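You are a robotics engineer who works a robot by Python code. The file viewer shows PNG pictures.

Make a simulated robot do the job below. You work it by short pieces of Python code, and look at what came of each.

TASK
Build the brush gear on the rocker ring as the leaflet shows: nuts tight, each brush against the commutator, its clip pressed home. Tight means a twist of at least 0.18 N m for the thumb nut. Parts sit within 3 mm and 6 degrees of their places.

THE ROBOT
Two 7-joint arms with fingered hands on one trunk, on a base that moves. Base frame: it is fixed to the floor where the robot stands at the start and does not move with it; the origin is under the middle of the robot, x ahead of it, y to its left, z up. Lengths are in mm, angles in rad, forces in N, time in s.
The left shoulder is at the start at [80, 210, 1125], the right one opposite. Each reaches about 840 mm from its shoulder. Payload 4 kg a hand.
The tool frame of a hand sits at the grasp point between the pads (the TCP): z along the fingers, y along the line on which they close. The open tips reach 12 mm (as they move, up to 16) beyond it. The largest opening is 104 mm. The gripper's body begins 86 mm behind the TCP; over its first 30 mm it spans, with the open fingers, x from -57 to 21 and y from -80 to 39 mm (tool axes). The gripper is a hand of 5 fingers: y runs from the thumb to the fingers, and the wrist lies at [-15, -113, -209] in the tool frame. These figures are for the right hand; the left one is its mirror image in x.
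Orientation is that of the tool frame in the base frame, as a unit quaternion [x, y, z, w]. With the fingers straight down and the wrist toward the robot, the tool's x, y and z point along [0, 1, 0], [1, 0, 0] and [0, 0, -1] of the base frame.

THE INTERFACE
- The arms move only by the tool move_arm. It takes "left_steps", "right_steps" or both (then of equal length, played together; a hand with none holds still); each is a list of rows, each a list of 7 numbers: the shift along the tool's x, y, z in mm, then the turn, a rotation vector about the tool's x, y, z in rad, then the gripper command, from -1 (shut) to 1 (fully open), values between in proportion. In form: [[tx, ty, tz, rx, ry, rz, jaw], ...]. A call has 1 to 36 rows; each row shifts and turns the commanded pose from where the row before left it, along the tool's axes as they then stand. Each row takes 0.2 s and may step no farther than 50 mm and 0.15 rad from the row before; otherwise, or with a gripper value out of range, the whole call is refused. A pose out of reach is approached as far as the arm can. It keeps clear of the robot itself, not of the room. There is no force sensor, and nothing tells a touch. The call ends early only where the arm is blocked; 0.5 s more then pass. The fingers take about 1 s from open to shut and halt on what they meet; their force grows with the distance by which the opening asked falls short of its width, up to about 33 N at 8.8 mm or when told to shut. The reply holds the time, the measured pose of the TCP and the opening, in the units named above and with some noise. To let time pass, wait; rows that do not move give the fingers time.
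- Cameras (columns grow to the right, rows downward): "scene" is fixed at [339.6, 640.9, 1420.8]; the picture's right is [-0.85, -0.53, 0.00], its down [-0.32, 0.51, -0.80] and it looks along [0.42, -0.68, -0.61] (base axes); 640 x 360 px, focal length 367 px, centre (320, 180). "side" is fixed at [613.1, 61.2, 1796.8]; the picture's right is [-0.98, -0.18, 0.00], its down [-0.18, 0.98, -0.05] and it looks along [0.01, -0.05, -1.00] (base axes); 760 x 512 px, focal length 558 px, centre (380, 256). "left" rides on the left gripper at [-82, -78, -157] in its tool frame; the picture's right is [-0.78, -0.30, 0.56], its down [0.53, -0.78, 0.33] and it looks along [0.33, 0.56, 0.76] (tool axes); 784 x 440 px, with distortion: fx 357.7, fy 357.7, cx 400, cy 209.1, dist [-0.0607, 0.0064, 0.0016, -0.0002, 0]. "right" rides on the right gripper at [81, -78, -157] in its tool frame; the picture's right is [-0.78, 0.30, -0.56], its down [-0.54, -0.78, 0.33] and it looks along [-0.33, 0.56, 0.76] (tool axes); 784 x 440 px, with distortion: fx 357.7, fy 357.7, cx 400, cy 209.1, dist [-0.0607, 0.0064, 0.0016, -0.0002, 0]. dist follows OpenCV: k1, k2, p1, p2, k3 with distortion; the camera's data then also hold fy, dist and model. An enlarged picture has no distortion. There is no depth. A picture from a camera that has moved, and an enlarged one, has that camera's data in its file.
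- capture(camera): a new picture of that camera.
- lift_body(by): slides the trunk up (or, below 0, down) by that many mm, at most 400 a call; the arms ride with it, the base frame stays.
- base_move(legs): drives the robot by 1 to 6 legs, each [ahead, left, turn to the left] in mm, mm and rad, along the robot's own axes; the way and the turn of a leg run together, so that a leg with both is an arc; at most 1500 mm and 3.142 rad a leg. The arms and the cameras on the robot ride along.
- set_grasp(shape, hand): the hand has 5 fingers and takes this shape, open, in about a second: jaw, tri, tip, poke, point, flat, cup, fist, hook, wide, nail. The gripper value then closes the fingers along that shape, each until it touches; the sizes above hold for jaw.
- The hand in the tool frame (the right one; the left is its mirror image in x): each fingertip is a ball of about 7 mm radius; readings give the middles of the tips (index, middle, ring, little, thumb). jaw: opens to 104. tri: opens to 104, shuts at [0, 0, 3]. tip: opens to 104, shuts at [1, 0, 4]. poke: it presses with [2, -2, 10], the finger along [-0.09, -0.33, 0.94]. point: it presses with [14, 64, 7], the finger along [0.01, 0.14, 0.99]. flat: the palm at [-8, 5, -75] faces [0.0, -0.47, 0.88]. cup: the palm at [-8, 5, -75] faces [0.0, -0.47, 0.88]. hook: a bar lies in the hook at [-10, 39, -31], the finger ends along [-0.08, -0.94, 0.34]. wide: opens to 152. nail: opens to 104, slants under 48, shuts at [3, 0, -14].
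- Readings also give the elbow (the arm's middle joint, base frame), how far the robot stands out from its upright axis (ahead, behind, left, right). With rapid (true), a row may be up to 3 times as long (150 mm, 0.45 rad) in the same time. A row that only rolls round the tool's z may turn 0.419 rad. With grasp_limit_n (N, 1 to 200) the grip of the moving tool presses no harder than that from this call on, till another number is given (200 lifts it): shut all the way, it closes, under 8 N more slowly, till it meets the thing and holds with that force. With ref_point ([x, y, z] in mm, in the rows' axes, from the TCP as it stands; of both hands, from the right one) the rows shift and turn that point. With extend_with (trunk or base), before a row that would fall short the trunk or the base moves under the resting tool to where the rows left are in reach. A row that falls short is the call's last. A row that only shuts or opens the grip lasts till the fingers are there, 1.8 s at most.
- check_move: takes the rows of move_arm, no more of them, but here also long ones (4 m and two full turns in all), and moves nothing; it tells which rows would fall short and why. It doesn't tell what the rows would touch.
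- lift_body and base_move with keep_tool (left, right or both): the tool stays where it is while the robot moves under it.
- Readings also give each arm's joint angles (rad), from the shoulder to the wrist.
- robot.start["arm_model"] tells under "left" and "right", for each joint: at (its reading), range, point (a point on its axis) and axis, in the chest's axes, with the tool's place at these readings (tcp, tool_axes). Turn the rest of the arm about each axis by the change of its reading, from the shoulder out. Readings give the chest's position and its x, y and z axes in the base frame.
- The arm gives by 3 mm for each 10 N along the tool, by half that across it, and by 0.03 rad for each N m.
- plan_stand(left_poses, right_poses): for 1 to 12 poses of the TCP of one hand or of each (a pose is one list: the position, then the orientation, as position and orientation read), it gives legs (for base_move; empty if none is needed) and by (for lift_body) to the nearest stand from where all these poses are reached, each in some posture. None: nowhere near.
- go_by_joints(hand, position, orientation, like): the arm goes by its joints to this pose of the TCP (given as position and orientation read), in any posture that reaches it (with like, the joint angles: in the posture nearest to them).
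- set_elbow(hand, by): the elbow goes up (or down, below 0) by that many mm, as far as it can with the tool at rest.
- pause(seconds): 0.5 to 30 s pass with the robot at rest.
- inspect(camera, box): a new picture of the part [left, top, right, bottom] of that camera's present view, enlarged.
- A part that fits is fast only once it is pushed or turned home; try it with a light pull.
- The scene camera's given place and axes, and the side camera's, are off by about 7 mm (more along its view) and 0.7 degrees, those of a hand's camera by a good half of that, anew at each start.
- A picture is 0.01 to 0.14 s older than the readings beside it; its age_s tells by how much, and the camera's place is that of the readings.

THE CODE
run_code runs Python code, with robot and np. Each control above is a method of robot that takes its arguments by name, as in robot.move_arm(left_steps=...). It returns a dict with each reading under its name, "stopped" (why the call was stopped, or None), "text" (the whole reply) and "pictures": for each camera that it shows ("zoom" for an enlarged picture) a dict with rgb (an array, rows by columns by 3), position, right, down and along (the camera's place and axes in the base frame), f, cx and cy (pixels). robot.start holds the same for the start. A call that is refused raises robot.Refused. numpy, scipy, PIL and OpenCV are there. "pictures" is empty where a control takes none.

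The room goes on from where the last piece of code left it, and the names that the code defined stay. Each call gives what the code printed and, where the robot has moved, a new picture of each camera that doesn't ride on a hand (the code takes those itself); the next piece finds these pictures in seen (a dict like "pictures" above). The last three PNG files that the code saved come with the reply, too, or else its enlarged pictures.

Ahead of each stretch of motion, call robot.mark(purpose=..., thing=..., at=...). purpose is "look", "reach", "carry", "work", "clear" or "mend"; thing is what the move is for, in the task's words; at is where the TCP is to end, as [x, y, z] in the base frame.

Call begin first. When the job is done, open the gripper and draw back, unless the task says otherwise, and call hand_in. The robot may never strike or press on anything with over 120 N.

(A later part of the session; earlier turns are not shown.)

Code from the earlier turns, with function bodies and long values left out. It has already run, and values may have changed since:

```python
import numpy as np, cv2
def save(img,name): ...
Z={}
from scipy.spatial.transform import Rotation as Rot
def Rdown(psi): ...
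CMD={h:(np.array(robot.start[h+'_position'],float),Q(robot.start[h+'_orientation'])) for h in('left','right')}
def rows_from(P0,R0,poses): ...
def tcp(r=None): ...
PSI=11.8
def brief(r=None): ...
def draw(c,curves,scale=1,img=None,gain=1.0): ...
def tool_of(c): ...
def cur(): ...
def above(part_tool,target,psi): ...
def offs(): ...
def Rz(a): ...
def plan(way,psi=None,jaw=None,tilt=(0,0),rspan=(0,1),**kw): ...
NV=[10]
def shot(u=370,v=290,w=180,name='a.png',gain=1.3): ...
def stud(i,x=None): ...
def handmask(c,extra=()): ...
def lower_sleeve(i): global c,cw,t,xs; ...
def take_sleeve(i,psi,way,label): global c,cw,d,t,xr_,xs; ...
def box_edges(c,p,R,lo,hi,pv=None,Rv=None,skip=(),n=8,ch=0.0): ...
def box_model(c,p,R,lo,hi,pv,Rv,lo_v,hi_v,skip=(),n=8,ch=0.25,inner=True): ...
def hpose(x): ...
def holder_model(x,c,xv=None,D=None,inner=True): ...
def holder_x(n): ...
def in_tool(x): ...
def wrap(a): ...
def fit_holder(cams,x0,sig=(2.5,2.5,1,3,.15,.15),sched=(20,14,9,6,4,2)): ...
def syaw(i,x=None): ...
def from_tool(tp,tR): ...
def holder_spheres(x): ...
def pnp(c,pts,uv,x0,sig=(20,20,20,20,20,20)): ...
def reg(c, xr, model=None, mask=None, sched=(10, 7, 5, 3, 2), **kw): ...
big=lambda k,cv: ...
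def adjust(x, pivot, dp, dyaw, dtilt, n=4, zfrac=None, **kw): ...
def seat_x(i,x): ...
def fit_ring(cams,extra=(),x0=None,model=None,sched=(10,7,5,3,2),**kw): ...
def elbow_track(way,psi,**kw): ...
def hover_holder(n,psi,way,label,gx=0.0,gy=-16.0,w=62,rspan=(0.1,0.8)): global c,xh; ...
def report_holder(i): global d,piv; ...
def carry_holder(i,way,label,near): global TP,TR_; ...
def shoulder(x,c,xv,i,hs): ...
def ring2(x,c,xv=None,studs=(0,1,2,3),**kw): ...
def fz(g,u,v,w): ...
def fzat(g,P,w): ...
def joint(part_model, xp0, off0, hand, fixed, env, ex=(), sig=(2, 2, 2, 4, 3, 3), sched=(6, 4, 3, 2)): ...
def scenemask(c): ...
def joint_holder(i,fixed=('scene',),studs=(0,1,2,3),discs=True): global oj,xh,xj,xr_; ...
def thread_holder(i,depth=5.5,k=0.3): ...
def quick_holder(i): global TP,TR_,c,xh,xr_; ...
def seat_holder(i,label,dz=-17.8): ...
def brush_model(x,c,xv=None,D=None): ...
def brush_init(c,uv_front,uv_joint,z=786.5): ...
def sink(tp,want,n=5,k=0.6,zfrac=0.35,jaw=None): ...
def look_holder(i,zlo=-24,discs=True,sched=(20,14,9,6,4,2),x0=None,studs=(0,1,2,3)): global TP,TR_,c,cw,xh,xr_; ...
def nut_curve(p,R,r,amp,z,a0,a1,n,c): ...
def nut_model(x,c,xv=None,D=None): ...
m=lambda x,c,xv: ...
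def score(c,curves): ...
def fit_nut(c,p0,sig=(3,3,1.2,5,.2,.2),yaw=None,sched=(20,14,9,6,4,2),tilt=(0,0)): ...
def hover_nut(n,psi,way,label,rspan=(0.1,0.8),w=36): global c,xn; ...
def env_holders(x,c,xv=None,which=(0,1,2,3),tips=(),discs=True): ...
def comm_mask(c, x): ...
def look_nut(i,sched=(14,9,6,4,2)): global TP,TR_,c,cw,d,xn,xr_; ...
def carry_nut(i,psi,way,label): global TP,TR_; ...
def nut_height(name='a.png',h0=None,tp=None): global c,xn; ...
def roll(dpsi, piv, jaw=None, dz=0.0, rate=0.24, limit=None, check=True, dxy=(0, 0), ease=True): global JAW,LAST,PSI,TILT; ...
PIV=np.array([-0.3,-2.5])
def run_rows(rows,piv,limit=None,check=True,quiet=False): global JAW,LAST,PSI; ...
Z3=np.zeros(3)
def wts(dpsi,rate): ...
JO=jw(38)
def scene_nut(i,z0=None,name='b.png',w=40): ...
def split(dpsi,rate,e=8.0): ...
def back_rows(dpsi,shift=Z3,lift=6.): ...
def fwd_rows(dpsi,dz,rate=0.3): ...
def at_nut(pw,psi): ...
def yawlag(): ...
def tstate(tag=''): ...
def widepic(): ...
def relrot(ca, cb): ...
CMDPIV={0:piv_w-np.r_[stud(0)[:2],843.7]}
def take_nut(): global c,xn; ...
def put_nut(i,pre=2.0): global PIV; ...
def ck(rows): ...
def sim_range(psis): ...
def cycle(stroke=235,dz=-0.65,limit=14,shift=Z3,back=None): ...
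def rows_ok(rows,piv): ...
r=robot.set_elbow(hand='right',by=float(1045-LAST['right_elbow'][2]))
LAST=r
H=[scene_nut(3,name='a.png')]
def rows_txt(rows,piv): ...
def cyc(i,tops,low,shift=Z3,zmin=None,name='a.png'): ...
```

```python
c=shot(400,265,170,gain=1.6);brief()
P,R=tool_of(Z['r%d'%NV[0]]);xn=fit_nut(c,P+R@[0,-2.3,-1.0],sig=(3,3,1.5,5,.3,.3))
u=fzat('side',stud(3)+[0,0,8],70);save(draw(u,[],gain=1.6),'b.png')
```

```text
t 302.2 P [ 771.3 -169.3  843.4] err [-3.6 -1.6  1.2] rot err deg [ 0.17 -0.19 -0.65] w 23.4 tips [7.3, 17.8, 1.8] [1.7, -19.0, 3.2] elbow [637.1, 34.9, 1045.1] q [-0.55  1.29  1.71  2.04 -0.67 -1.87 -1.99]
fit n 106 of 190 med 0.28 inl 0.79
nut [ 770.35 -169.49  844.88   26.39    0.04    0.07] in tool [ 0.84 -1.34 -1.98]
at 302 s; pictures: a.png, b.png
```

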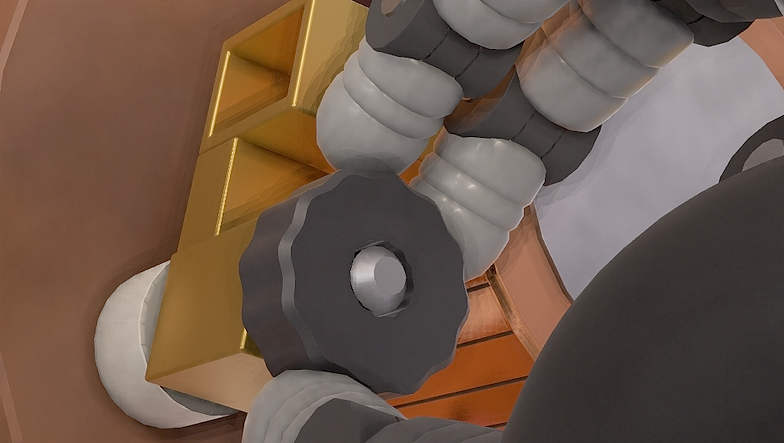

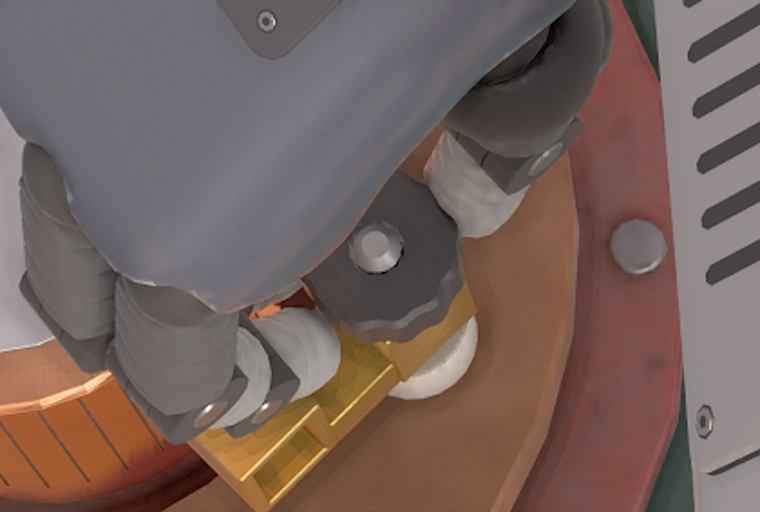

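```python
for low in(-185,-175,-165):
    rows=[(Z3,0,-1)]+fwd_rows(low-PSI,-0.4)
    if rows_ok(rows,PIV):break
print(low);run_rows(rows,PIV);print(LAST['right_fingertips']);run_rows([(Z3,0,JO)],PIV,quiet=True,check=False)
H.append(scene_nut(3,name='a.png'))
```

```text
-185
t 306.4 P [ 768.9 -166.2  842.8] err [-1.9  3.5  1. ] rot err deg [ 0.34  0.31 -0.11] w 21.3 tips [7.2, 17.3, 3.0] [-1.4, -19.6, 2.3] elbow [662.5, 22.3, 1130.9] q [-0.47  1.55  1.82  1.32 -1.95 -1.88  2.57]
[[7.2, 17.3, 3.0], [-10.0, 12.9, 5.5], [-24.7, -3.7, -64.8], [-36.8, -4.8, -70.2], [-1.4, -19.6, 2.3]]
fit n 155 of 190 med 0.6 inl 0.74
scene nut top z [844.2   13.     0.01  -0.  ]
at 308 s; pictures: scene, side, a.png
```

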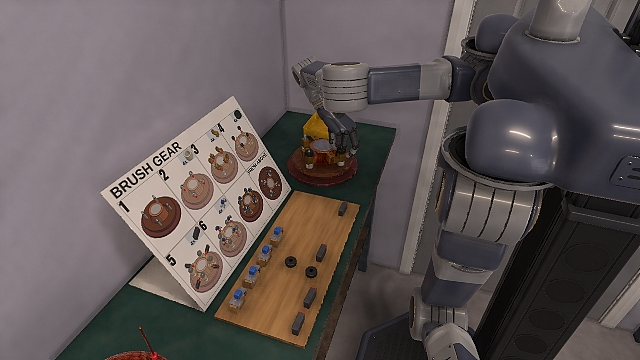

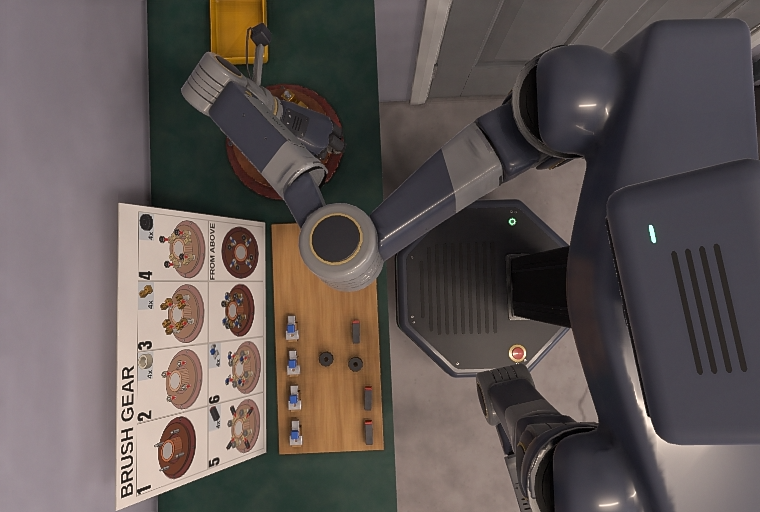

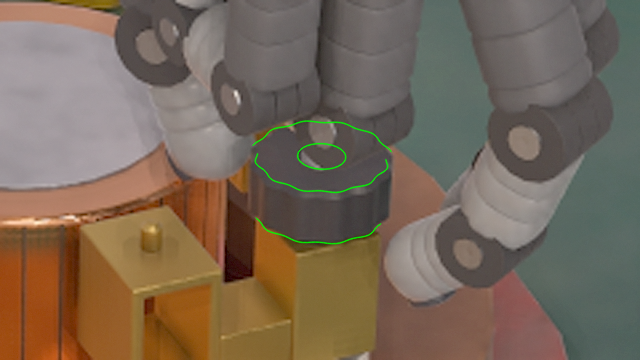

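```python
def tighten(i,top,low,free,shift=Z3,step=9):
    assert rows_ok(back_rows(top-PSI,shift=shift)+[(Z3,0,JO)]+fwd_rows(low-top,0),PIV)
    run_rows(back_rows(top-PSI,shift=shift)+[(Z3,0,JO),(Z3,0,-1),(Z3,0,-1),(Z3,0,-1)],PIV,limit=200,quiet=True);tstate('shut')
    assert 10<LAST['right_width']<22
    if free>20: run_rows(fwd_rows(-free,0),PIV,quiet=True);tstate('free')
    return wind(i,low,step)
def wind(i,low,step=9,base=None):
    lags=[yawlag()];base=min(lags[0],-0.3) if base is None else base;x0=LAST['right_fingertips'][4][0]
    while PSI-step>=low:
        run_rows([(Z3,-step/2,-1),(Z3,-step/2,-1)],PIV,quiet=True);tstate('wind');lags.append(yawlag());tx=LAST['right_fingertips'][4][0]
        if lags[-1]>base+0.7 or tx<-3.8: return True
    return False
def release_test(i):
    wa=widepic();l1=yawlag();run_rows([(Z3,0,JO)],PIV,quiet=True,check=False);wb=widepic();x=relrot(wa,wb);l2=yawlag()
    print('spring-back deg: reading',round(l1-l2,2),'picture',round(-x[5],2),'-> N m',round(np.radians(-x[5])/0.03,2));return -x[5]
robot.mark(purpose='work',thing='second thumb nut, tighten',at=list(cur()))
done=tighten(3,20,-185,90,shift=[-0.5,0.3,0.3]);print(done)
c=shot(400,275,150,gain=1.6);scene_nut(3)
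```

```text
shut psi 20.0 lag -0.37 cam lag -0.4 err [-2.6 -0.6 -0.6] tips [[9.0, 12.3, 3.8], [-8.1, 12.4, 4.0], [-0.2, -20.8, 3.0]] w 14.1 q [-0.475, -1.681, -1.428]
free psi -70.0 lag -0.08 cam lag -0.16 err [-1.9 -1.  -1. ] tips [[5.6, 12.4, 4.0], [-10.6, 10.6, 3.4], [-7.7, -18.7, 1.9]] w 11.5 q [-1.801, -0.937, 0.775]
wind psi -79.0 lag 0.14 cam lag 0.14 err [-2.9 -0.4  1.6] tips [[4.2, 12.7, 4.0], [-9.7, 9.8, 3.9], [-4.3, -20.1, 3.3]] w 11.8 q [-1.881, -1.051, 0.97]
True
fit n 53 of 190 med 0.44 inl 0.83
scene nut top z [844.    23.21   0.1    0.05]
at 316 s; pictures: scene, side, a.png, b.png
```

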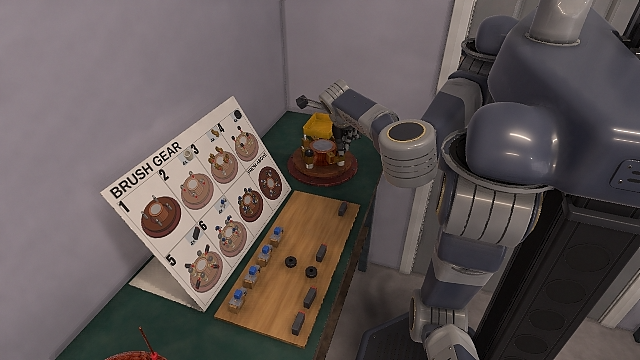

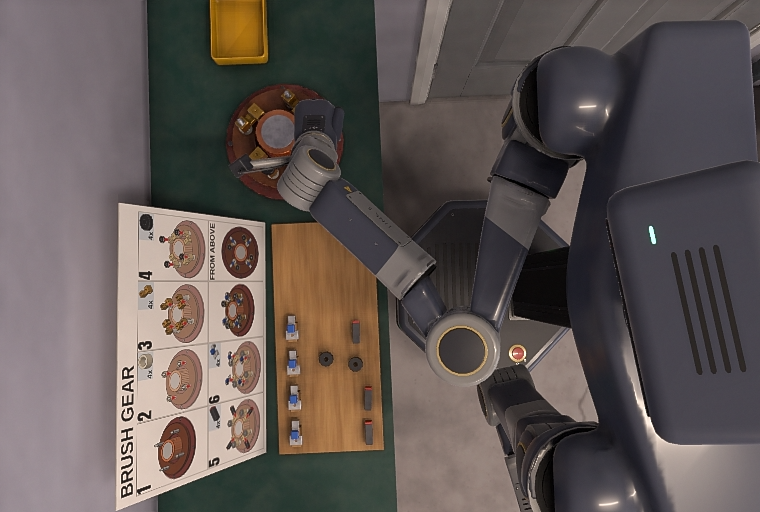

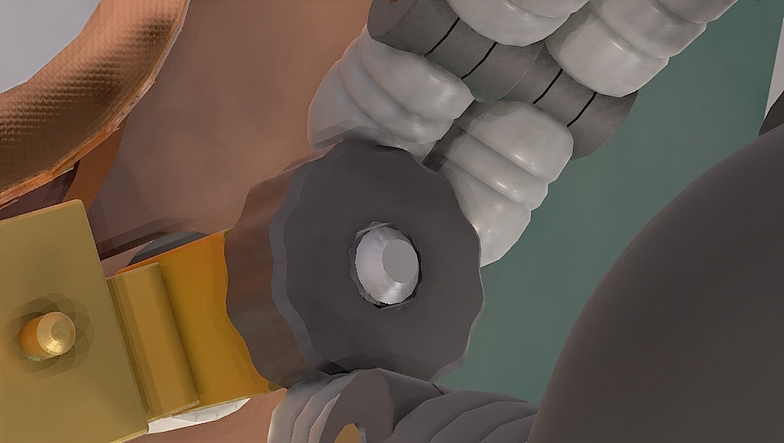

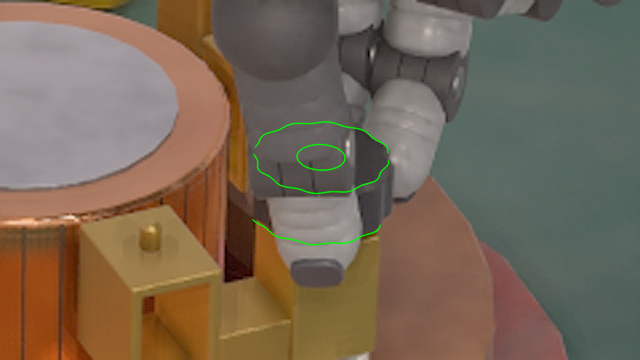

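```python
release_test(3);tstate('open')
c=shot(400,275,130,name=None,gain=1.6);P,R=tool_of(Z['r%d'%NV[0]]);xn=fit_nut(c,P+R@[-1,-2.3,-2],sig=(3,3,1.5,5,.3,.3));save(draw(c,nut_model(xn,c),gain=1.7),'a.png');H.append(scene_nut(3))
```

```text
hand moved [1.24 0.31 0.06] turned deg [ 0.177  0.019 -0.68 ] n 295 med 0.48
spring-back deg: reading 0.58 picture 0.68 -> N m 0.4
open psi -79.0 lag -0.45 cam lag -0.54 err [-3.   1.   1.3] tips [[7.5, 27.0, 4.7], [-9.7, 26.6, 4.4], [-0.1, -27.0, 2.1]] w 41.1 q [-1.885, -1.059, 0.981]
fit n 162 of 190 med 0.42 inl 0.82
nut [ 768.59 -170.13  841.77   22.84    0.2    -0.2 ] in tool [-3.31 -2.9   0.39]
fit n 100 of 190 med 0.51 inl 0.8
scene nut top z [843.95  23.23   0.06   0.03]
at 317 s; pictures: scene, side, a.png, b.png
```

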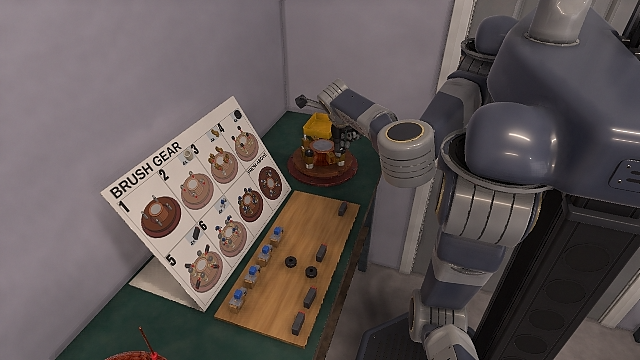

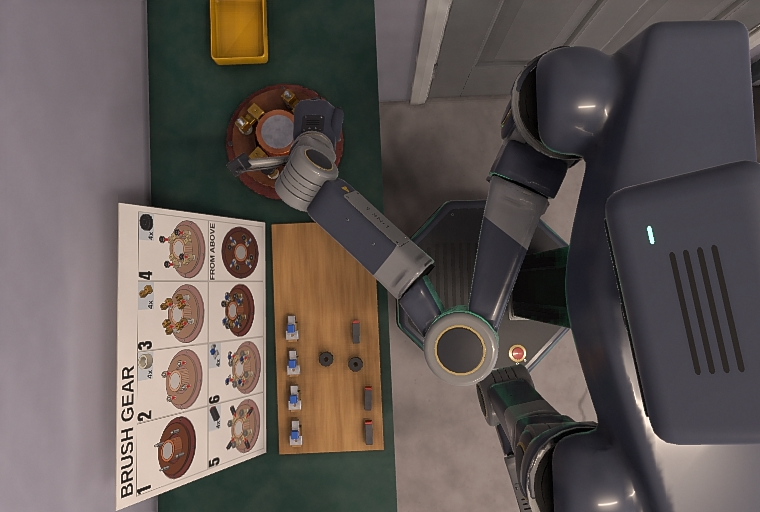

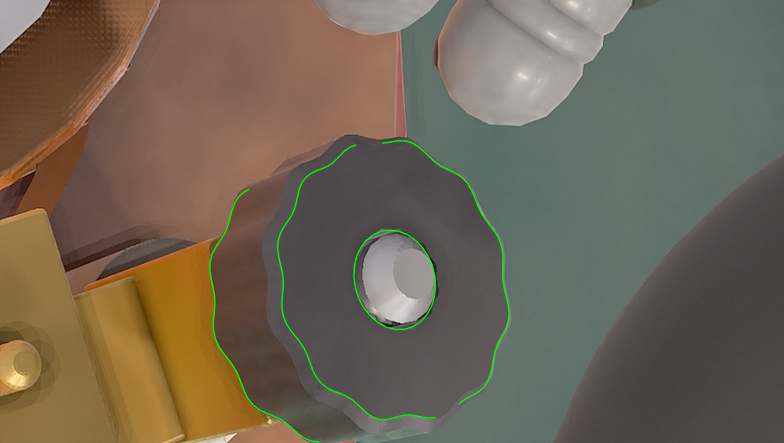

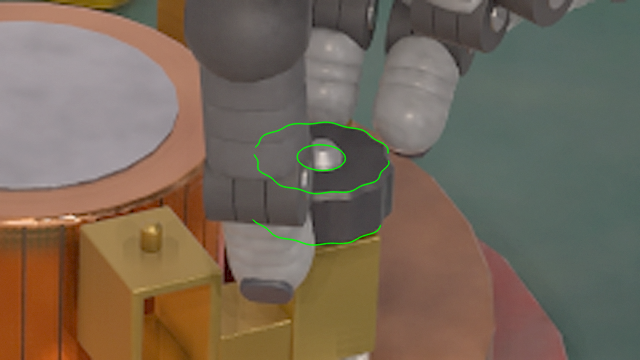

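```python
NUTS=[0,3];CMDPIV[3]=cur()+CMD['right'][1]@np.r_[PIV,0]-np.r_[stud(3)[:2],843.7];print(CMDPIV)
robot.mark(purpose='clear',thing='second thumb nut',at=list(cur()+[0,0,50]))
hover_nut('nutC',45,[cur()+[0,0,55],(740,30,893)],'third thumb nut',rspan=(0.25,0.88))
```

```text
{0: array([ 2.01612504,  0.72441065, -2.19763655]), 3: array([ 3.18486005,  0.46269629, -1.58887341])}
t 323.1 P [685.9 207.8 804.7] err [-0.1  0.8  2.7] rot err deg [ 0.26  0.02 -0.65] w 37.1 tips [8.5, 26.3, 4.4] [0.0, -25.9, 3.6] elbow [319.0, 92.4, 1078.8] q [-1.71  1.4   1.84  1.73 -0.85 -0.86 -0.87]
fit n 175 of 190 med 0.27 inl 0.85
nut [683.47 206.87 780.05   6.02   0.01   0.14] in tool [ 0.31 -1.19 23.73]
at 323 s; pictures: scene, side, a.png
```

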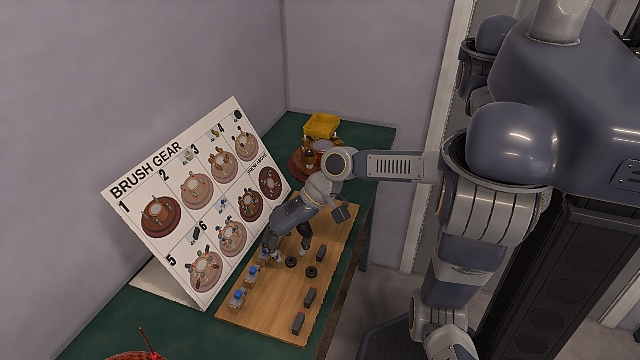

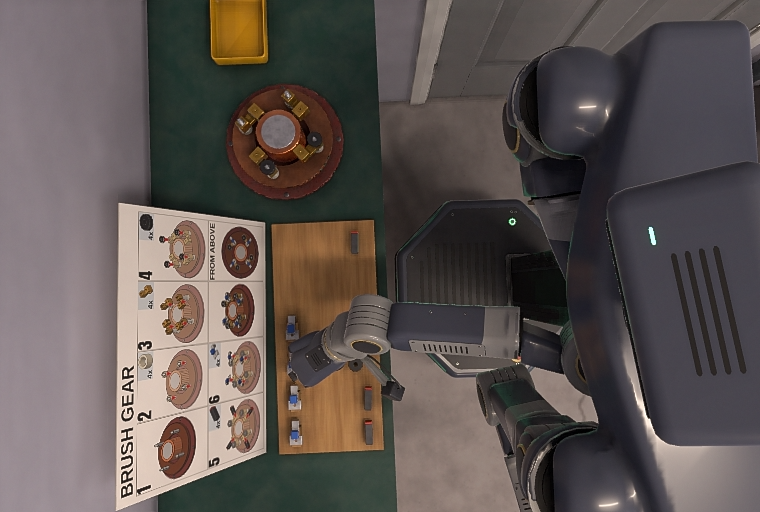

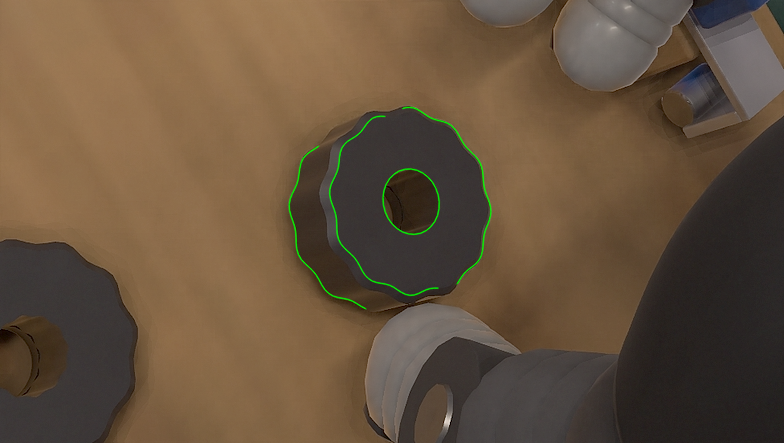

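```python
PSI-=0.42;CMD['right']=(cur(),Rz(-0.42)@CMD['right'][1])
take_nut();TP,TR_=in_tool(xn)
def try_stud(i,top,low,way):
    tg=above(TP,stud(i)+[0,0,17.6],top);ps=plan([cur()+[0,0,70]]+way+[tg+[0,0,35],tg],top,rspan=(0.15,0.8),step=60)[0]
    rows=rows_from(*CMD['right'],ps)+[[0,0,0,0,0,float(-np.radians(k)),-1] for k in split(low-top,0.3)]
    return len(rows),robot.check_move(right_steps=rows[:36])['text'].split('\n')[0][:120]
for i in(2,1):
    for top in(60,75,90,105):print(i,top,try_stud(i,top,-170,[(760,-20,890)]))
```

```text
t 324.6 P [685.9 210.8 779.5] err [-0.8  3.3  2.2] rot err deg [ 0.59 -0.37 -0.12] w 36.9 tips [8.5, 26.3, 4.4] [0.0, -25.9, 3.6] elbow [324.7, 93.3, 1065.5] q [-1.7   1.34  1.88  1.69 -0.78 -0.82 -0.89]
grip w 15.8 [[8.1, 15.2, 4.5], [-9.3, 12.9, 3.5], [0.0, -19.9, 3.1]] None
fit n 102 of 190 med 0.25 inl 0.95
nut [685.72 208.15 781.25   4.56  -0.92  -0.42] in tool [ 0.57 -2.02 -1.  ]
2 60 (27, 'every row is in reach')
2 75 (28, 'every row is in reach')
2 90 (29, 'every row is in reach')
2 105 (31, "right hand would fall short: row 23 (row 23: the arm would meet the robot's body; short by 0.0 mm and 0.227 rad; another")
1 60 (27, 'every row is in reach')
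1 75 (28, 'every row is in reach')
1 90 (29, 'every row is in reach')
1 105 (31, 'every row is in reach')
at 326 s; pictures: scene, side, b.png
```

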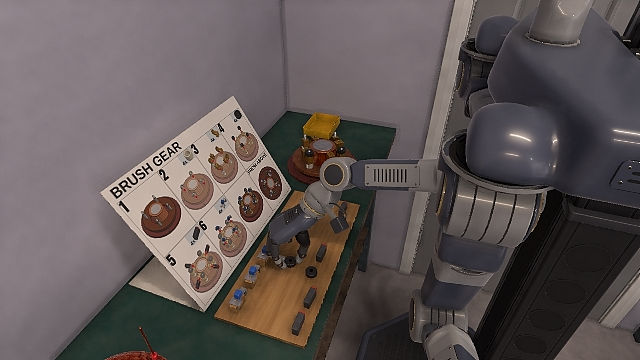

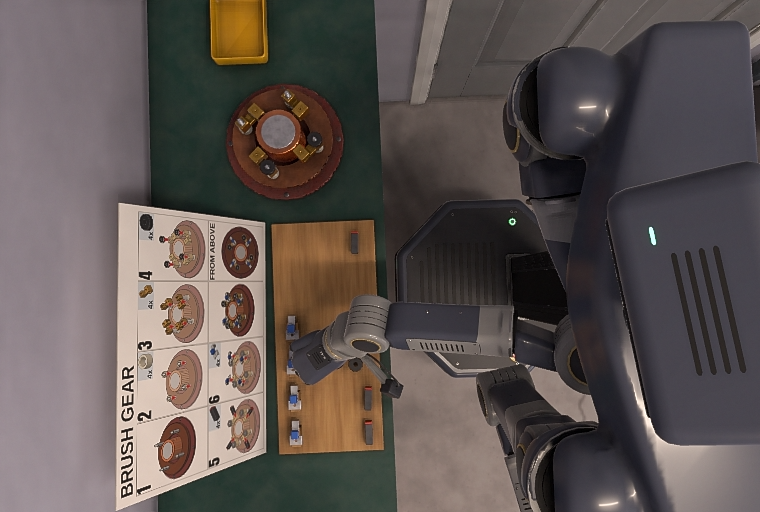

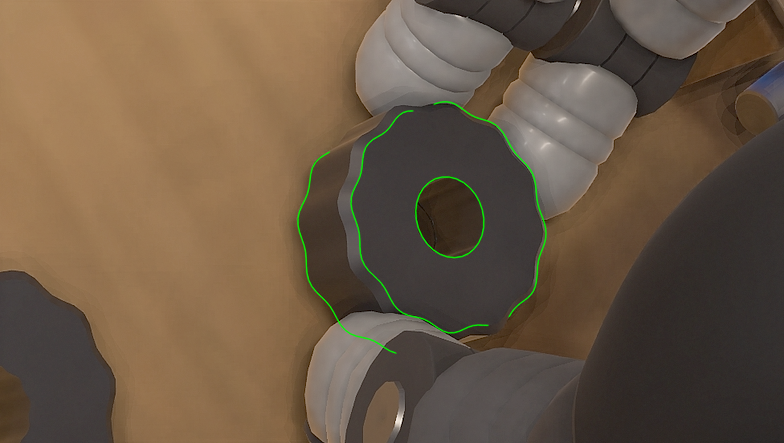

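```python
carry_nut(2,80,[(760,-20,890)],'third thumb nut')
```

```text
t 330.5 P [ 833.5 -238.   863.4] err [-0.6  2.2  0.7] rot err deg [ 0.45 -0.15 -0.21] w 15.4 tips [8.9, 14.0, 4.2] [-0.1, -19.9, 4.3] elbow [724.3, -91.6, 1176.3] q [-0.02  1.72  1.94  1.43 -1.41 -1.77 -2.55]
fit n 100 of 190 med 0.29 inl 0.89
nut [ 832.61 -241.1   863.86    9.74    0.22   -0.62] in tool [ 0.4  -2.34 -0.83]
fit n 250 of 639 med 0.49 inl 0.81
ring [ 837.15 -174.19  831.55   86.21   -0.1     0.02]
fit n 369 of 1278 med 0.53 inl 0.78
ring [ 837.16 -174.16  831.34   86.3    -0.05    0.07]
stud tip - nut bottom [ 0.09  0.32 -3.82] tilt [ 0.2 -0.6]
at 330 s; pictures: scene, side, a.png
```

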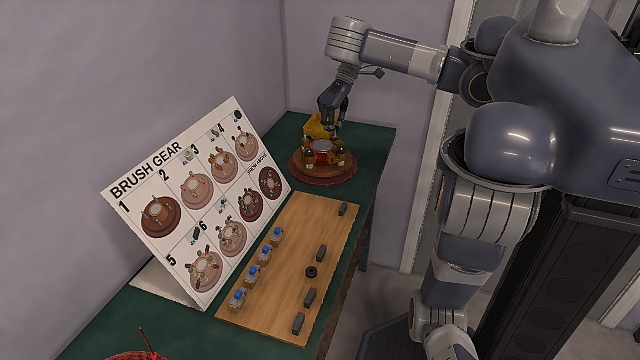

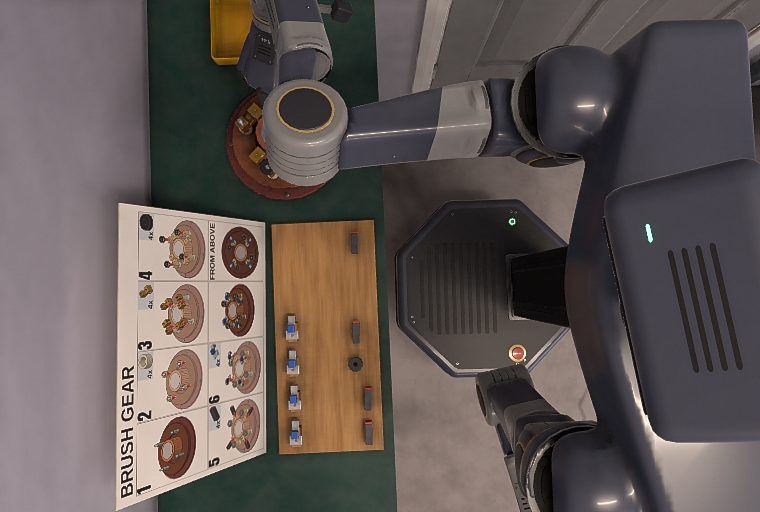

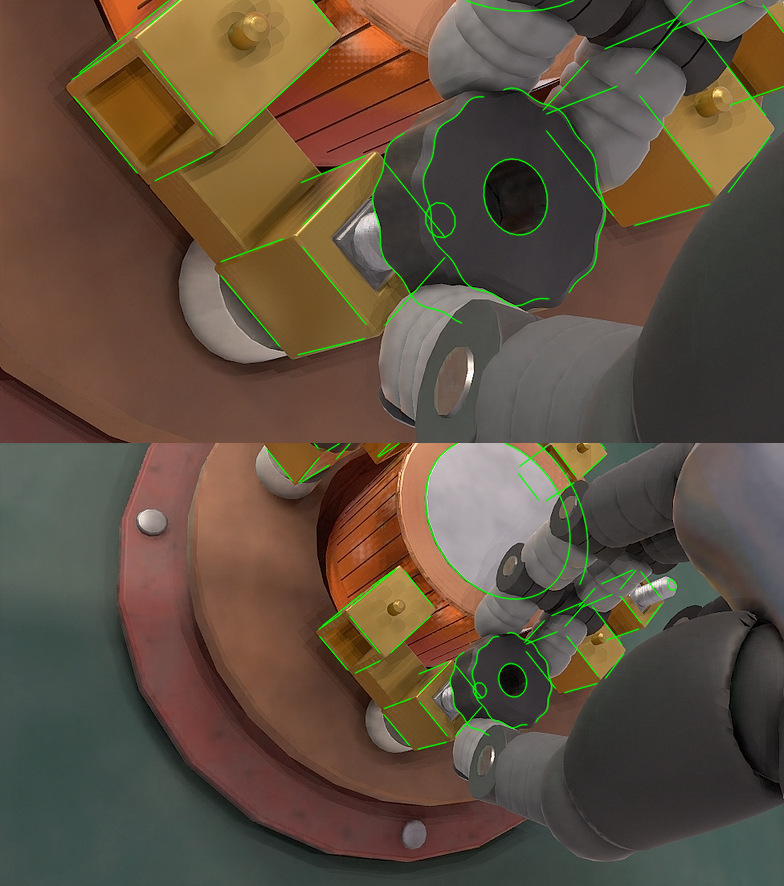

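```python
put_nut(2,pre=2.3)
robot.mark(purpose='work',thing='third thumb nut, screw it down',at=list(cur()))
for low in(-170,-160,-150):
    if rows_ok(fwd_rows(low-PSI,0),PIV):break
else: raise RuntimeError('no stroke')
TURN=PSI-low;run_rows(fwd_rows(low-PSI,0),PIV);eg=offs();print(LAST['right_fingertips'])
run_rows([(Z3,0,JO)],PIV);print(eg-offs(),TURN,cur())
H=[scene_nut(2,name='b.png')];c=shot(400,280,130,name='c.png',gain=1.6)
```

```text
t 331.9 P [ 832.7 -238.8  847.8] err [-1.5  1.1  2.7] rot err deg [ 0.44 -0.27 -0.21] w 15.4 tips [8.9, 14.0, 4.2] [-0.1, -19.9, 4.3] elbow [726.2, -95.0, 1167.9] q [-0.01  1.68  1.97  1.41 -1.39 -1.74 -2.56]
dz -17.606154304681592
[[8.9, 14.0, 4.2], [-9.3, 12.9, 3.5], [-25.7, -3.9, -66.2], [-37.2, -5.1, -70.1], [-0.1, -19.9, 4.3]]
t 333.8 P [ 834.  -242.9  846.3] err [2.3 0.2 1.2] rot err deg [  0.04  -0.42 138.15] w 15.5 tips [8.9, 12.8, 3.8] [-0.2, -20.7, 4.9] elbow [630.7, 30.8, 1224.3] q [-0.56  1.88  2.1   1.97 -1.   -0.51 -1.05]
[[8.9, 12.8, 3.8], [-9.1, 11.7, 3.1], [-25.7, -3.9, -66.2], [-37.2, -5.1, -70.1], [-0.2, -20.7, 4.9]]
t 335.3 P [ 836.5 -241.5  846.6] err [4.8 1.6 1.5] rot err deg [ -0.08  -0.32 138.15] w 39.4 tips [8.8, 25.6, 3.8] [-0.7, -28.2, 3.6] elbow [631.7, 33.2, 1224.4] q [-0.56  1.88  2.1   1.97 -1.   -0.5  -1.05]
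[-2.5 -1.4 -0.3] 250 [ 831.65012177 -243.09608866  845.13680621]
fit n 131 of 190 med 0.35 inl 0.77
scene nut top z [848.3   18.02  -0.08  -0.05]
at 335 s; pictures: scene, side, a.png, b.png, c.png
```

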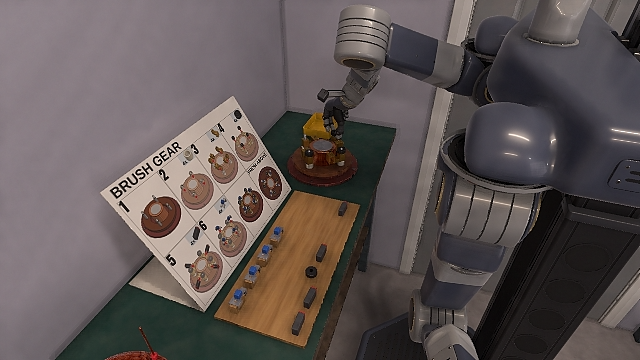

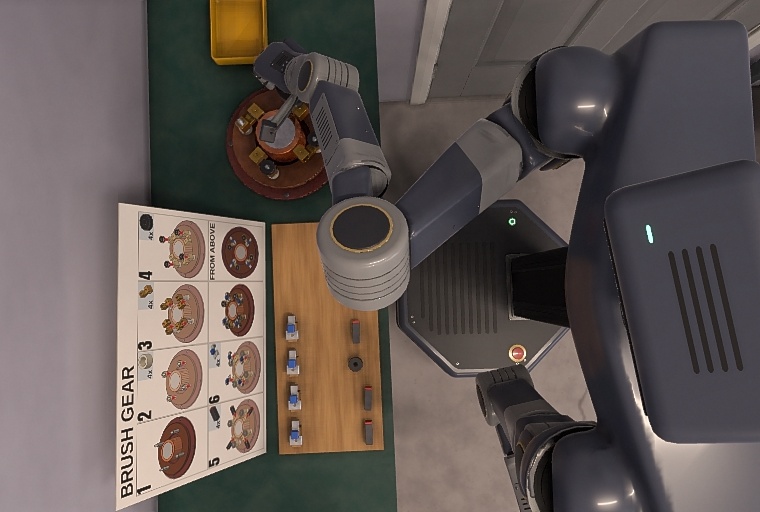

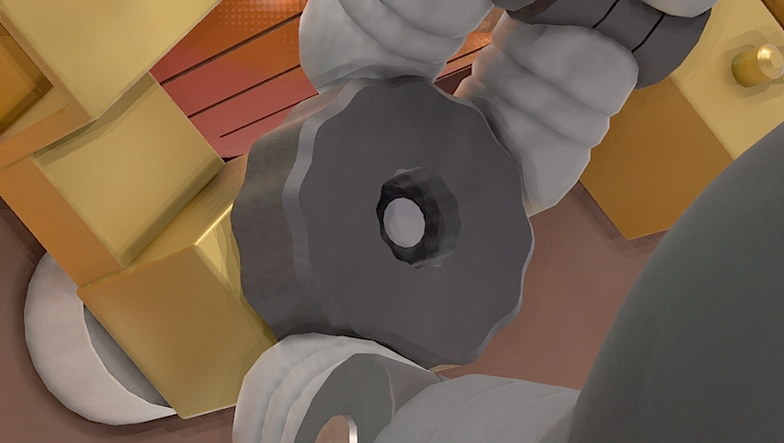

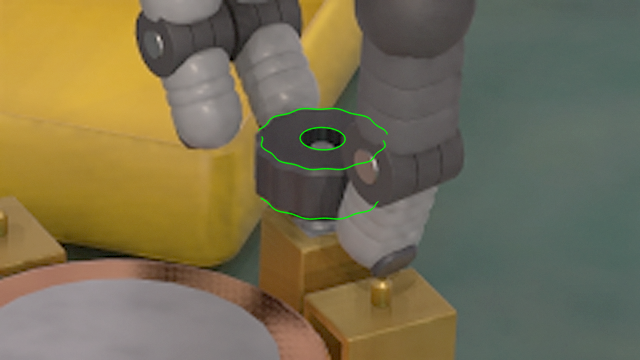

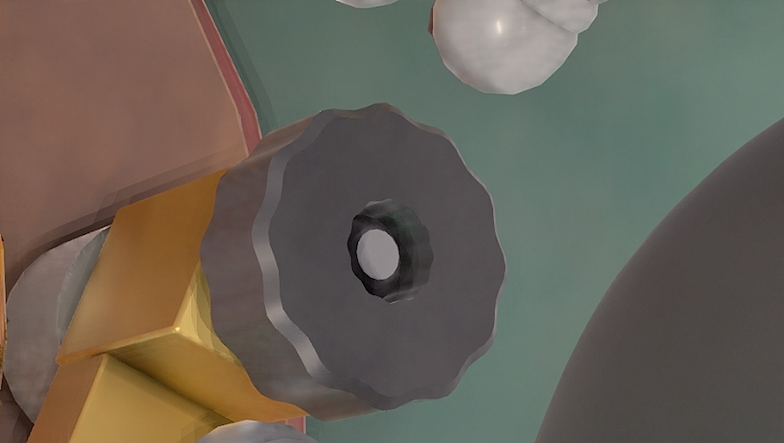

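```python
def measured_psi():
    R=tcp()[1];a=np.degrees(np.arctan2(R[1,1],R[0,1]));return PSI+wrap(a-PSI)
pw=cur()+CMD['right'][1]@np.r_[PIV,0];PSI=measured_psi()+0.1;CMD['right']=(pw-Rdown(PSI)@np.r_[PIV,0],Rdown(PSI));TURN=80-PSI;brief()
_run_rows=run_rows
def run_rows(rows,piv,**kw):
    global PSI
    r=_run_rows(rows,piv,**kw)
    if abs(yawlag())>3:
        print('FELL SHORT',[l for l in r['text'].split('\n') if 'short' in l]);pw=cur()+CMD['right'][1]@np.r_[piv[0],piv[1],0];PSI=measured_psi();CMD['right']=(pw-Rdown(PSI)@np.r_[piv[0],piv[1],0],Rdown(PSI));raise RuntimeError('short')
    return r
r=robot.set_elbow(hand='right',by=float(1060-LAST['right_elbow'][2]));LAST=r;brief()
for top in(45,60,75,90):
    f=fwd_rows(-170-PSI,0);print(top,rows_txt(f+back_rows(top+170)+fwd_rows(-170-top,0)[:12],PIV))
```

```text
t 335.3 P [ 836.5 -241.5  846.6] err [0.2 1.9 1.5] rot err deg [ 0.21 -0.14 -0.1 ] w 39.4 tips [8.8, 25.6, 3.8] [-0.7, -28.2, 3.6] elbow [631.7, 33.2, 1224.4] q [-0.56  1.88  2.1   1.97 -1.   -0.5  -1.05]
t 336.7 P [ 836.4 -241.1  846.5] err [0.1 2.3 1.4] rot err deg [ 0.26  0.01 -0.1 ] w 39.8 tips [9.7, 26.4, 4.3] [-0.7, -28.2, 3.6] elbow [598.4, 73.0, 1069.2] q [-0.74  1.38  1.73  1.97 -0.97 -0.95 -0.61]
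45 every row is in reach
60 every row is in reach
75 every row is in reach
90 every row is in reach
at 337 s; pictures: scene, side
```

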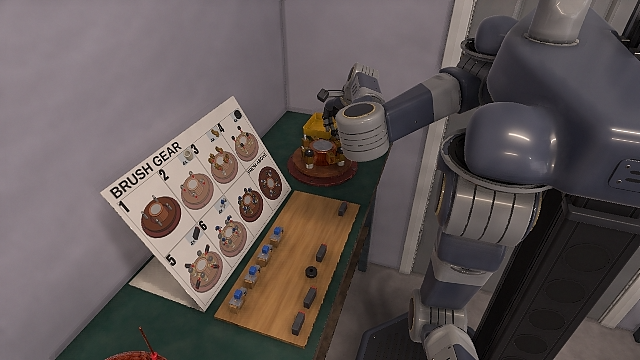

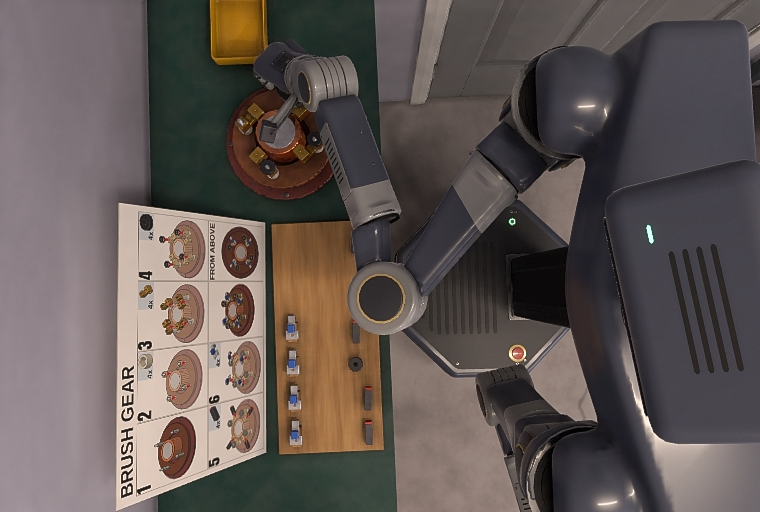

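```python
run_rows([(np.array([-1.5,-0.8,0]),0,JO),(Z3,0,-1),(Z3,0,-1)],PIV,limit=14,quiet=True)
TURN+=PSI+170;run_rows(fwd_rows(-170-PSI,-0.5),PIV);eg=offs();run_rows([(Z3,0,JO)],PIV,quiet=True);print(eg-offs())
H.append(scene_nut(2,name='b.png'))
def cycle(stroke=235,dz=-0.65,limit=14,shift=Z3,back=None):
    global TURN
    run_rows(back_rows(stroke if back is None else back,shift=shift)+[(Z3,0,JO),(Z3,0,-1),(Z3,0,-1)],PIV,limit=limit,quiet=True)
    e1=offs();assert 12<LAST['right_width']<25,LAST['text']
    run_rows(fwd_rows(-stroke,dz),PIV,quiet=True,check=False);TURN+=stroke
    tips=np.array(LAST['right_fingertips'])[[0,1,4]];w=LAST['right_width'];e2=offs()
    print('t',LAST['t'],'turn',round(TURN),'start err',e1.round(1),'end err',e2.round(1),'lag',round(yawlag(),2),'thumb',tips[2],'w',w,'elbow',LAST['right_elbow'])
    assert w>11 and abs(tips[2][0])<5
    run_rows([(Z3,0,JO)],PIV,quiet=True,check=False)
for k in range(3):
    H.append(cyc(2,(75,65,55,45),-170))
```

```text
t 341.1 P [ 828.4 -240.4  846.1] err [-1.8  3.5  1.5] rot err deg [ 0.12  0.5  -0.18] w 15.2 tips [8.3, 11.1, 4.5] [-1.7, -22.3, 1.9] elbow [700.4, -29.1, 1099.5] q [-0.24  1.48  1.69  1.02 -2.   -1.9   2.35]
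[-2.7  3.3  0.5]
fit n 168 of 190 med 0.58 inl 0.71
scene nut top z [847.91   4.05  -0.02  -0.02]
stroke 75 -170 t 351.9 turn 495 start err [0.2 1.  1.2] end err [0.6 2.7 1.4] lag -0.34 thumb [ -1.  -19.9   2.8] w 14.8 elbow [702.4, -31.7, 1110.7]
fit n 156 of 190 med 0.53 inl 0.72
scene nut top z [847.01  -1.05  -0.04  -0.03]
stroke 75 -170 t 362.6 turn 740 start err [-0.3  0.5 -0. ] end err [ 2.   3.1 -0.3] lag 0.07 thumb [ -1.3 -19.6   2.9] w 17.1 elbow [700.3, -30.2, 1108.3]
fit n 180 of 190 med 0.54 inl 0.73
scene nut top z [846.14  27.06  -0.03  -0.03]
stroke 75 -170 t 373.5 turn 985 start err [-0.2  0.7 -0.2] end err [1.  2.7 1.1] lag -0.43 thumb [ -0.4 -17.3   2. ] w 18.4 elbow [702.5, -31.9, 1113.8]
fit n 168 of 190 med 0.47 inl 0.78
scene nut top z [845.36  25.63  -0.04  -0.03]
at 375 s; pictures: scene, side, b.png, a.png
```

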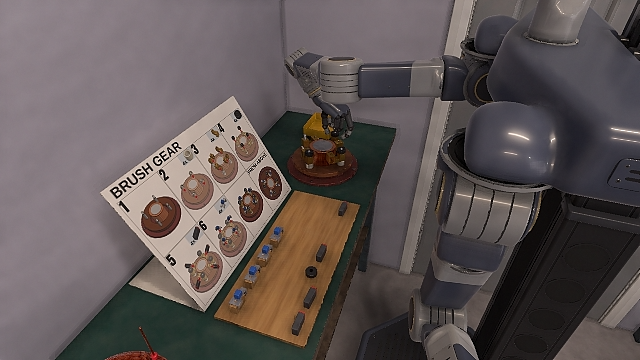

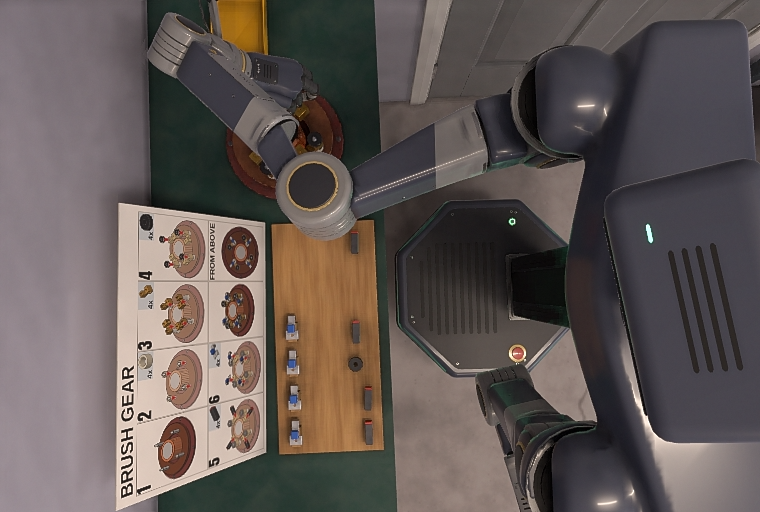

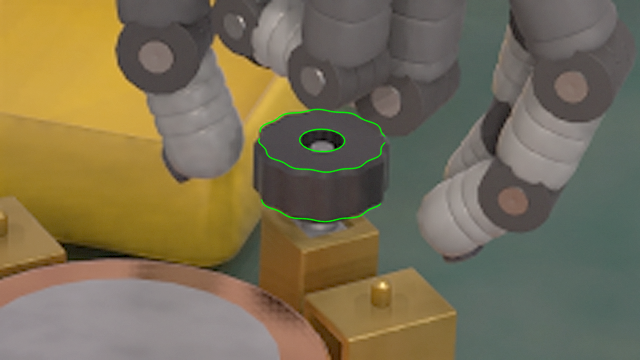

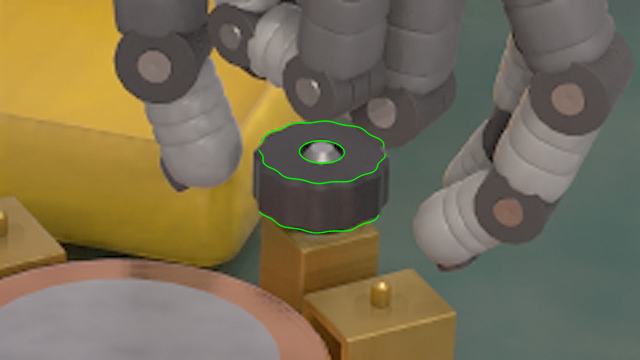

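```python
H.append(cyc(2,(80,75,65),-180,shift=np.array([0,0.6,0.2])));print(cur())
print((H[-1][0]-843.77)/1.25*360)
```

```text
stroke 80 -180 t 385.7 turn 1245 start err [ 0.6 -0.   0.3] end err [2.4 2.5 1.7] lag -0.16 thumb [ -0.3 -18.1   2.9] w 17.5 elbow [707.4, -48.3, 1113.5]
fit n 164 of 190 med 0.52 inl 0.75
scene nut top z [844.43  11.84  -0.04  -0.03]
[ 830.0600467  -242.86652589  841.93472288]
190.55190446038247
at 388 s; pictures: scene, side, a.png
```

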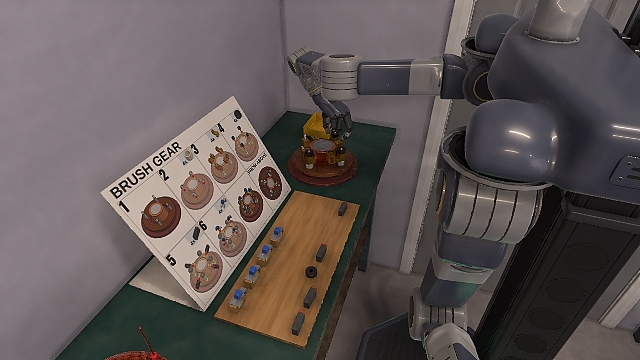

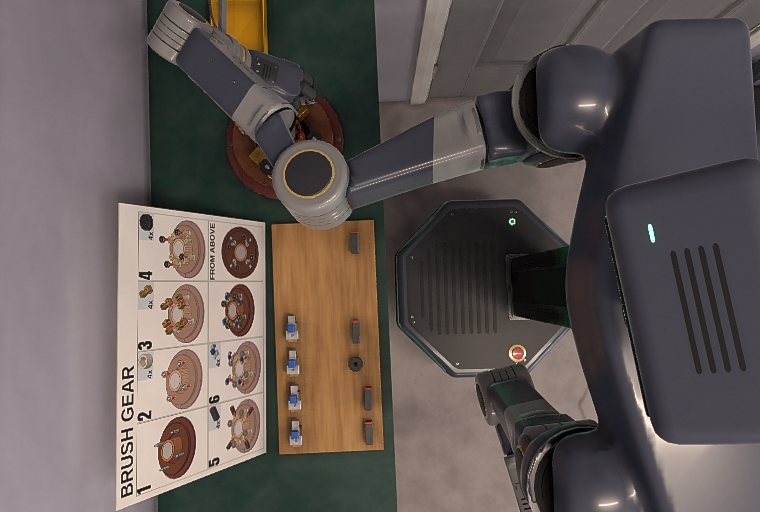

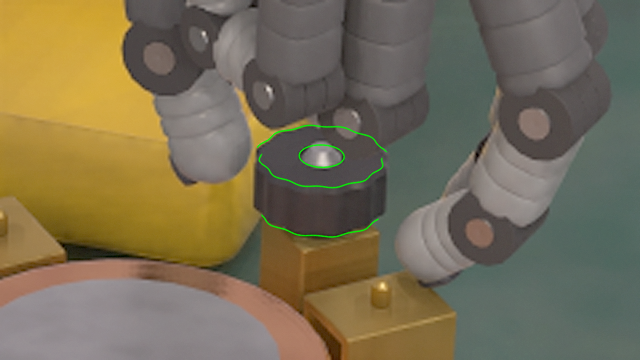

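```python
def wind(i,low,step=9,base=-0.2):
    while PSI-step>=low:
        if yawlag()>base+0.62 or LAST['right_fingertips'][4][0]<-4.5: return True
        run_rows([(Z3,-step/2,-1),(Z3,-step/2,-1)],PIV,quiet=True,check=False);tstate('wind')
    return False
robot.mark(purpose='work',thing='third thumb nut, tighten',at=list(cur()))
done=tighten(2,80,-180,155,shift=[0,0.3,0.3]);print(done)
c=shot(400,275,150,gain=1.6);scene_nut(2)
```

```text
shut psi 80.0 lag -0.44 cam lag -0.51 err [-0.6 -0.2  0.8] tips [[9.1, 15.7, 3.7], [-8.0, 14.3, 3.3], [0.3, -18.2, 2.3]] w 18.0 q [-1.098, -1.953, -2.494]
free psi -75.0 lag -0.41 cam lag -0.49 err [-1.7  4.2 -0.7] tips [[8.9, 13.9, 2.9], [-12.7, 9.7, 2.3], [-2.0, -17.0, 1.7]] w 15.0 q [-1.904, -0.833, 0.749]
wind psi -84.0 lag -0.84 cam lag -0.76 err [-3.3  2.5 -1.2] tips [[12.2, 10.4, 1.9], [-5.9, 13.1, 3.2], [-9.3, -16.4, 1.0]] w 13.0 q [-1.97, -0.965, 0.962]
True
fit n 41 of 190 med 0.43 inl 0.83
scene nut top z [844.31  -2.04  -0.03  -0.02]
at 397 s; pictures: scene, side, a.png, b.png
```

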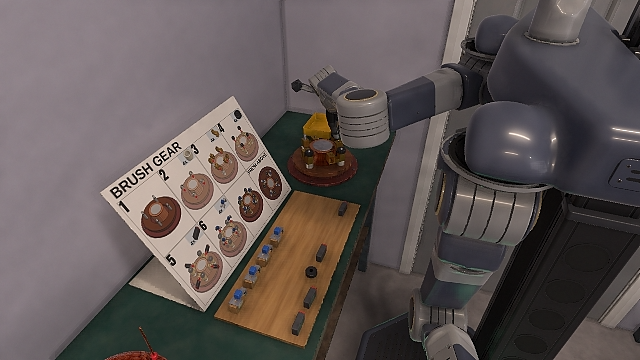

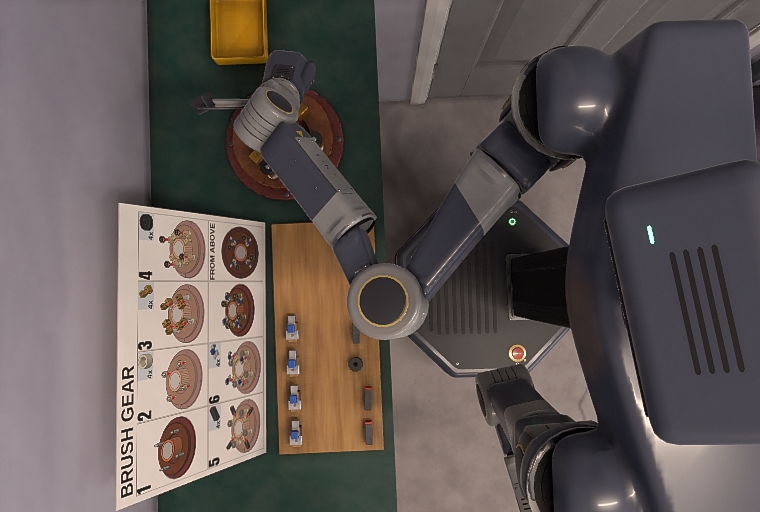

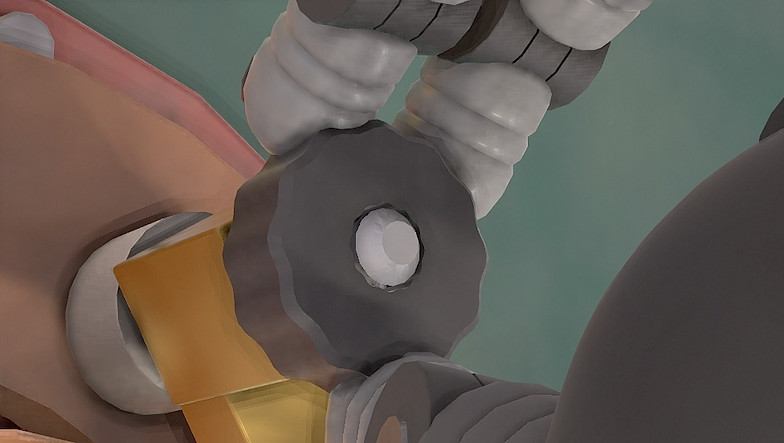

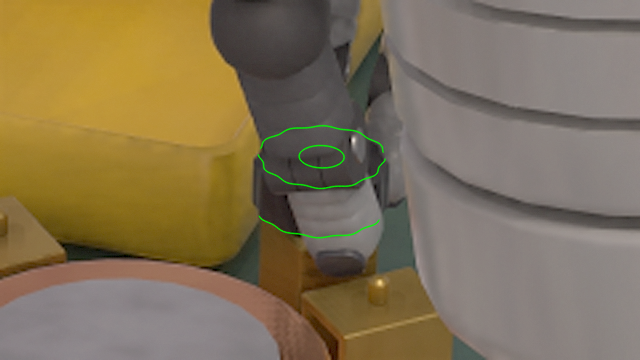

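```python
release_test(2);tstate('open')
c=shot(400,275,130,name=None,gain=1.6);P,R=tool_of(Z['r%d'%NV[0]]);xn=fit_nut(c,P+R@[-1,-2.3,-2],sig=(3,3,1.5,5,.3,.3));save(draw(c,nut_model(xn,c),gain=1.7),'a.png');H.append(scene_nut(2))
```

```text
hand moved [ 1.67 -0.93  1.33] turned deg [0.035 0.027 0.302] n 283 med 0.58
spring-back deg: reading -0.23 picture -0.3 -> N m -0.18
open psi -84.0 lag -0.61 cam lag -0.58 err [-0.5  3.1  0.8] tips [[8.6, 27.0, 4.0], [-7.8, 26.4, 3.9], [0.0, -27.3, 2.3]] w 37.5 q [-1.97, -0.963, 0.953]
fit n 165 of 190 med 0.5 inl 0.72
nut [ 830.48 -240.39  843.03    3.03   -0.08   -0.34] in tool [-1.93 -3.02 -0.31]
fit n 128 of 190 med 0.46 inl 0.79
scene nut top z [844.06   2.52   0.12   0.06]
at 399 s; pictures: scene, side, a.png, b.png
```

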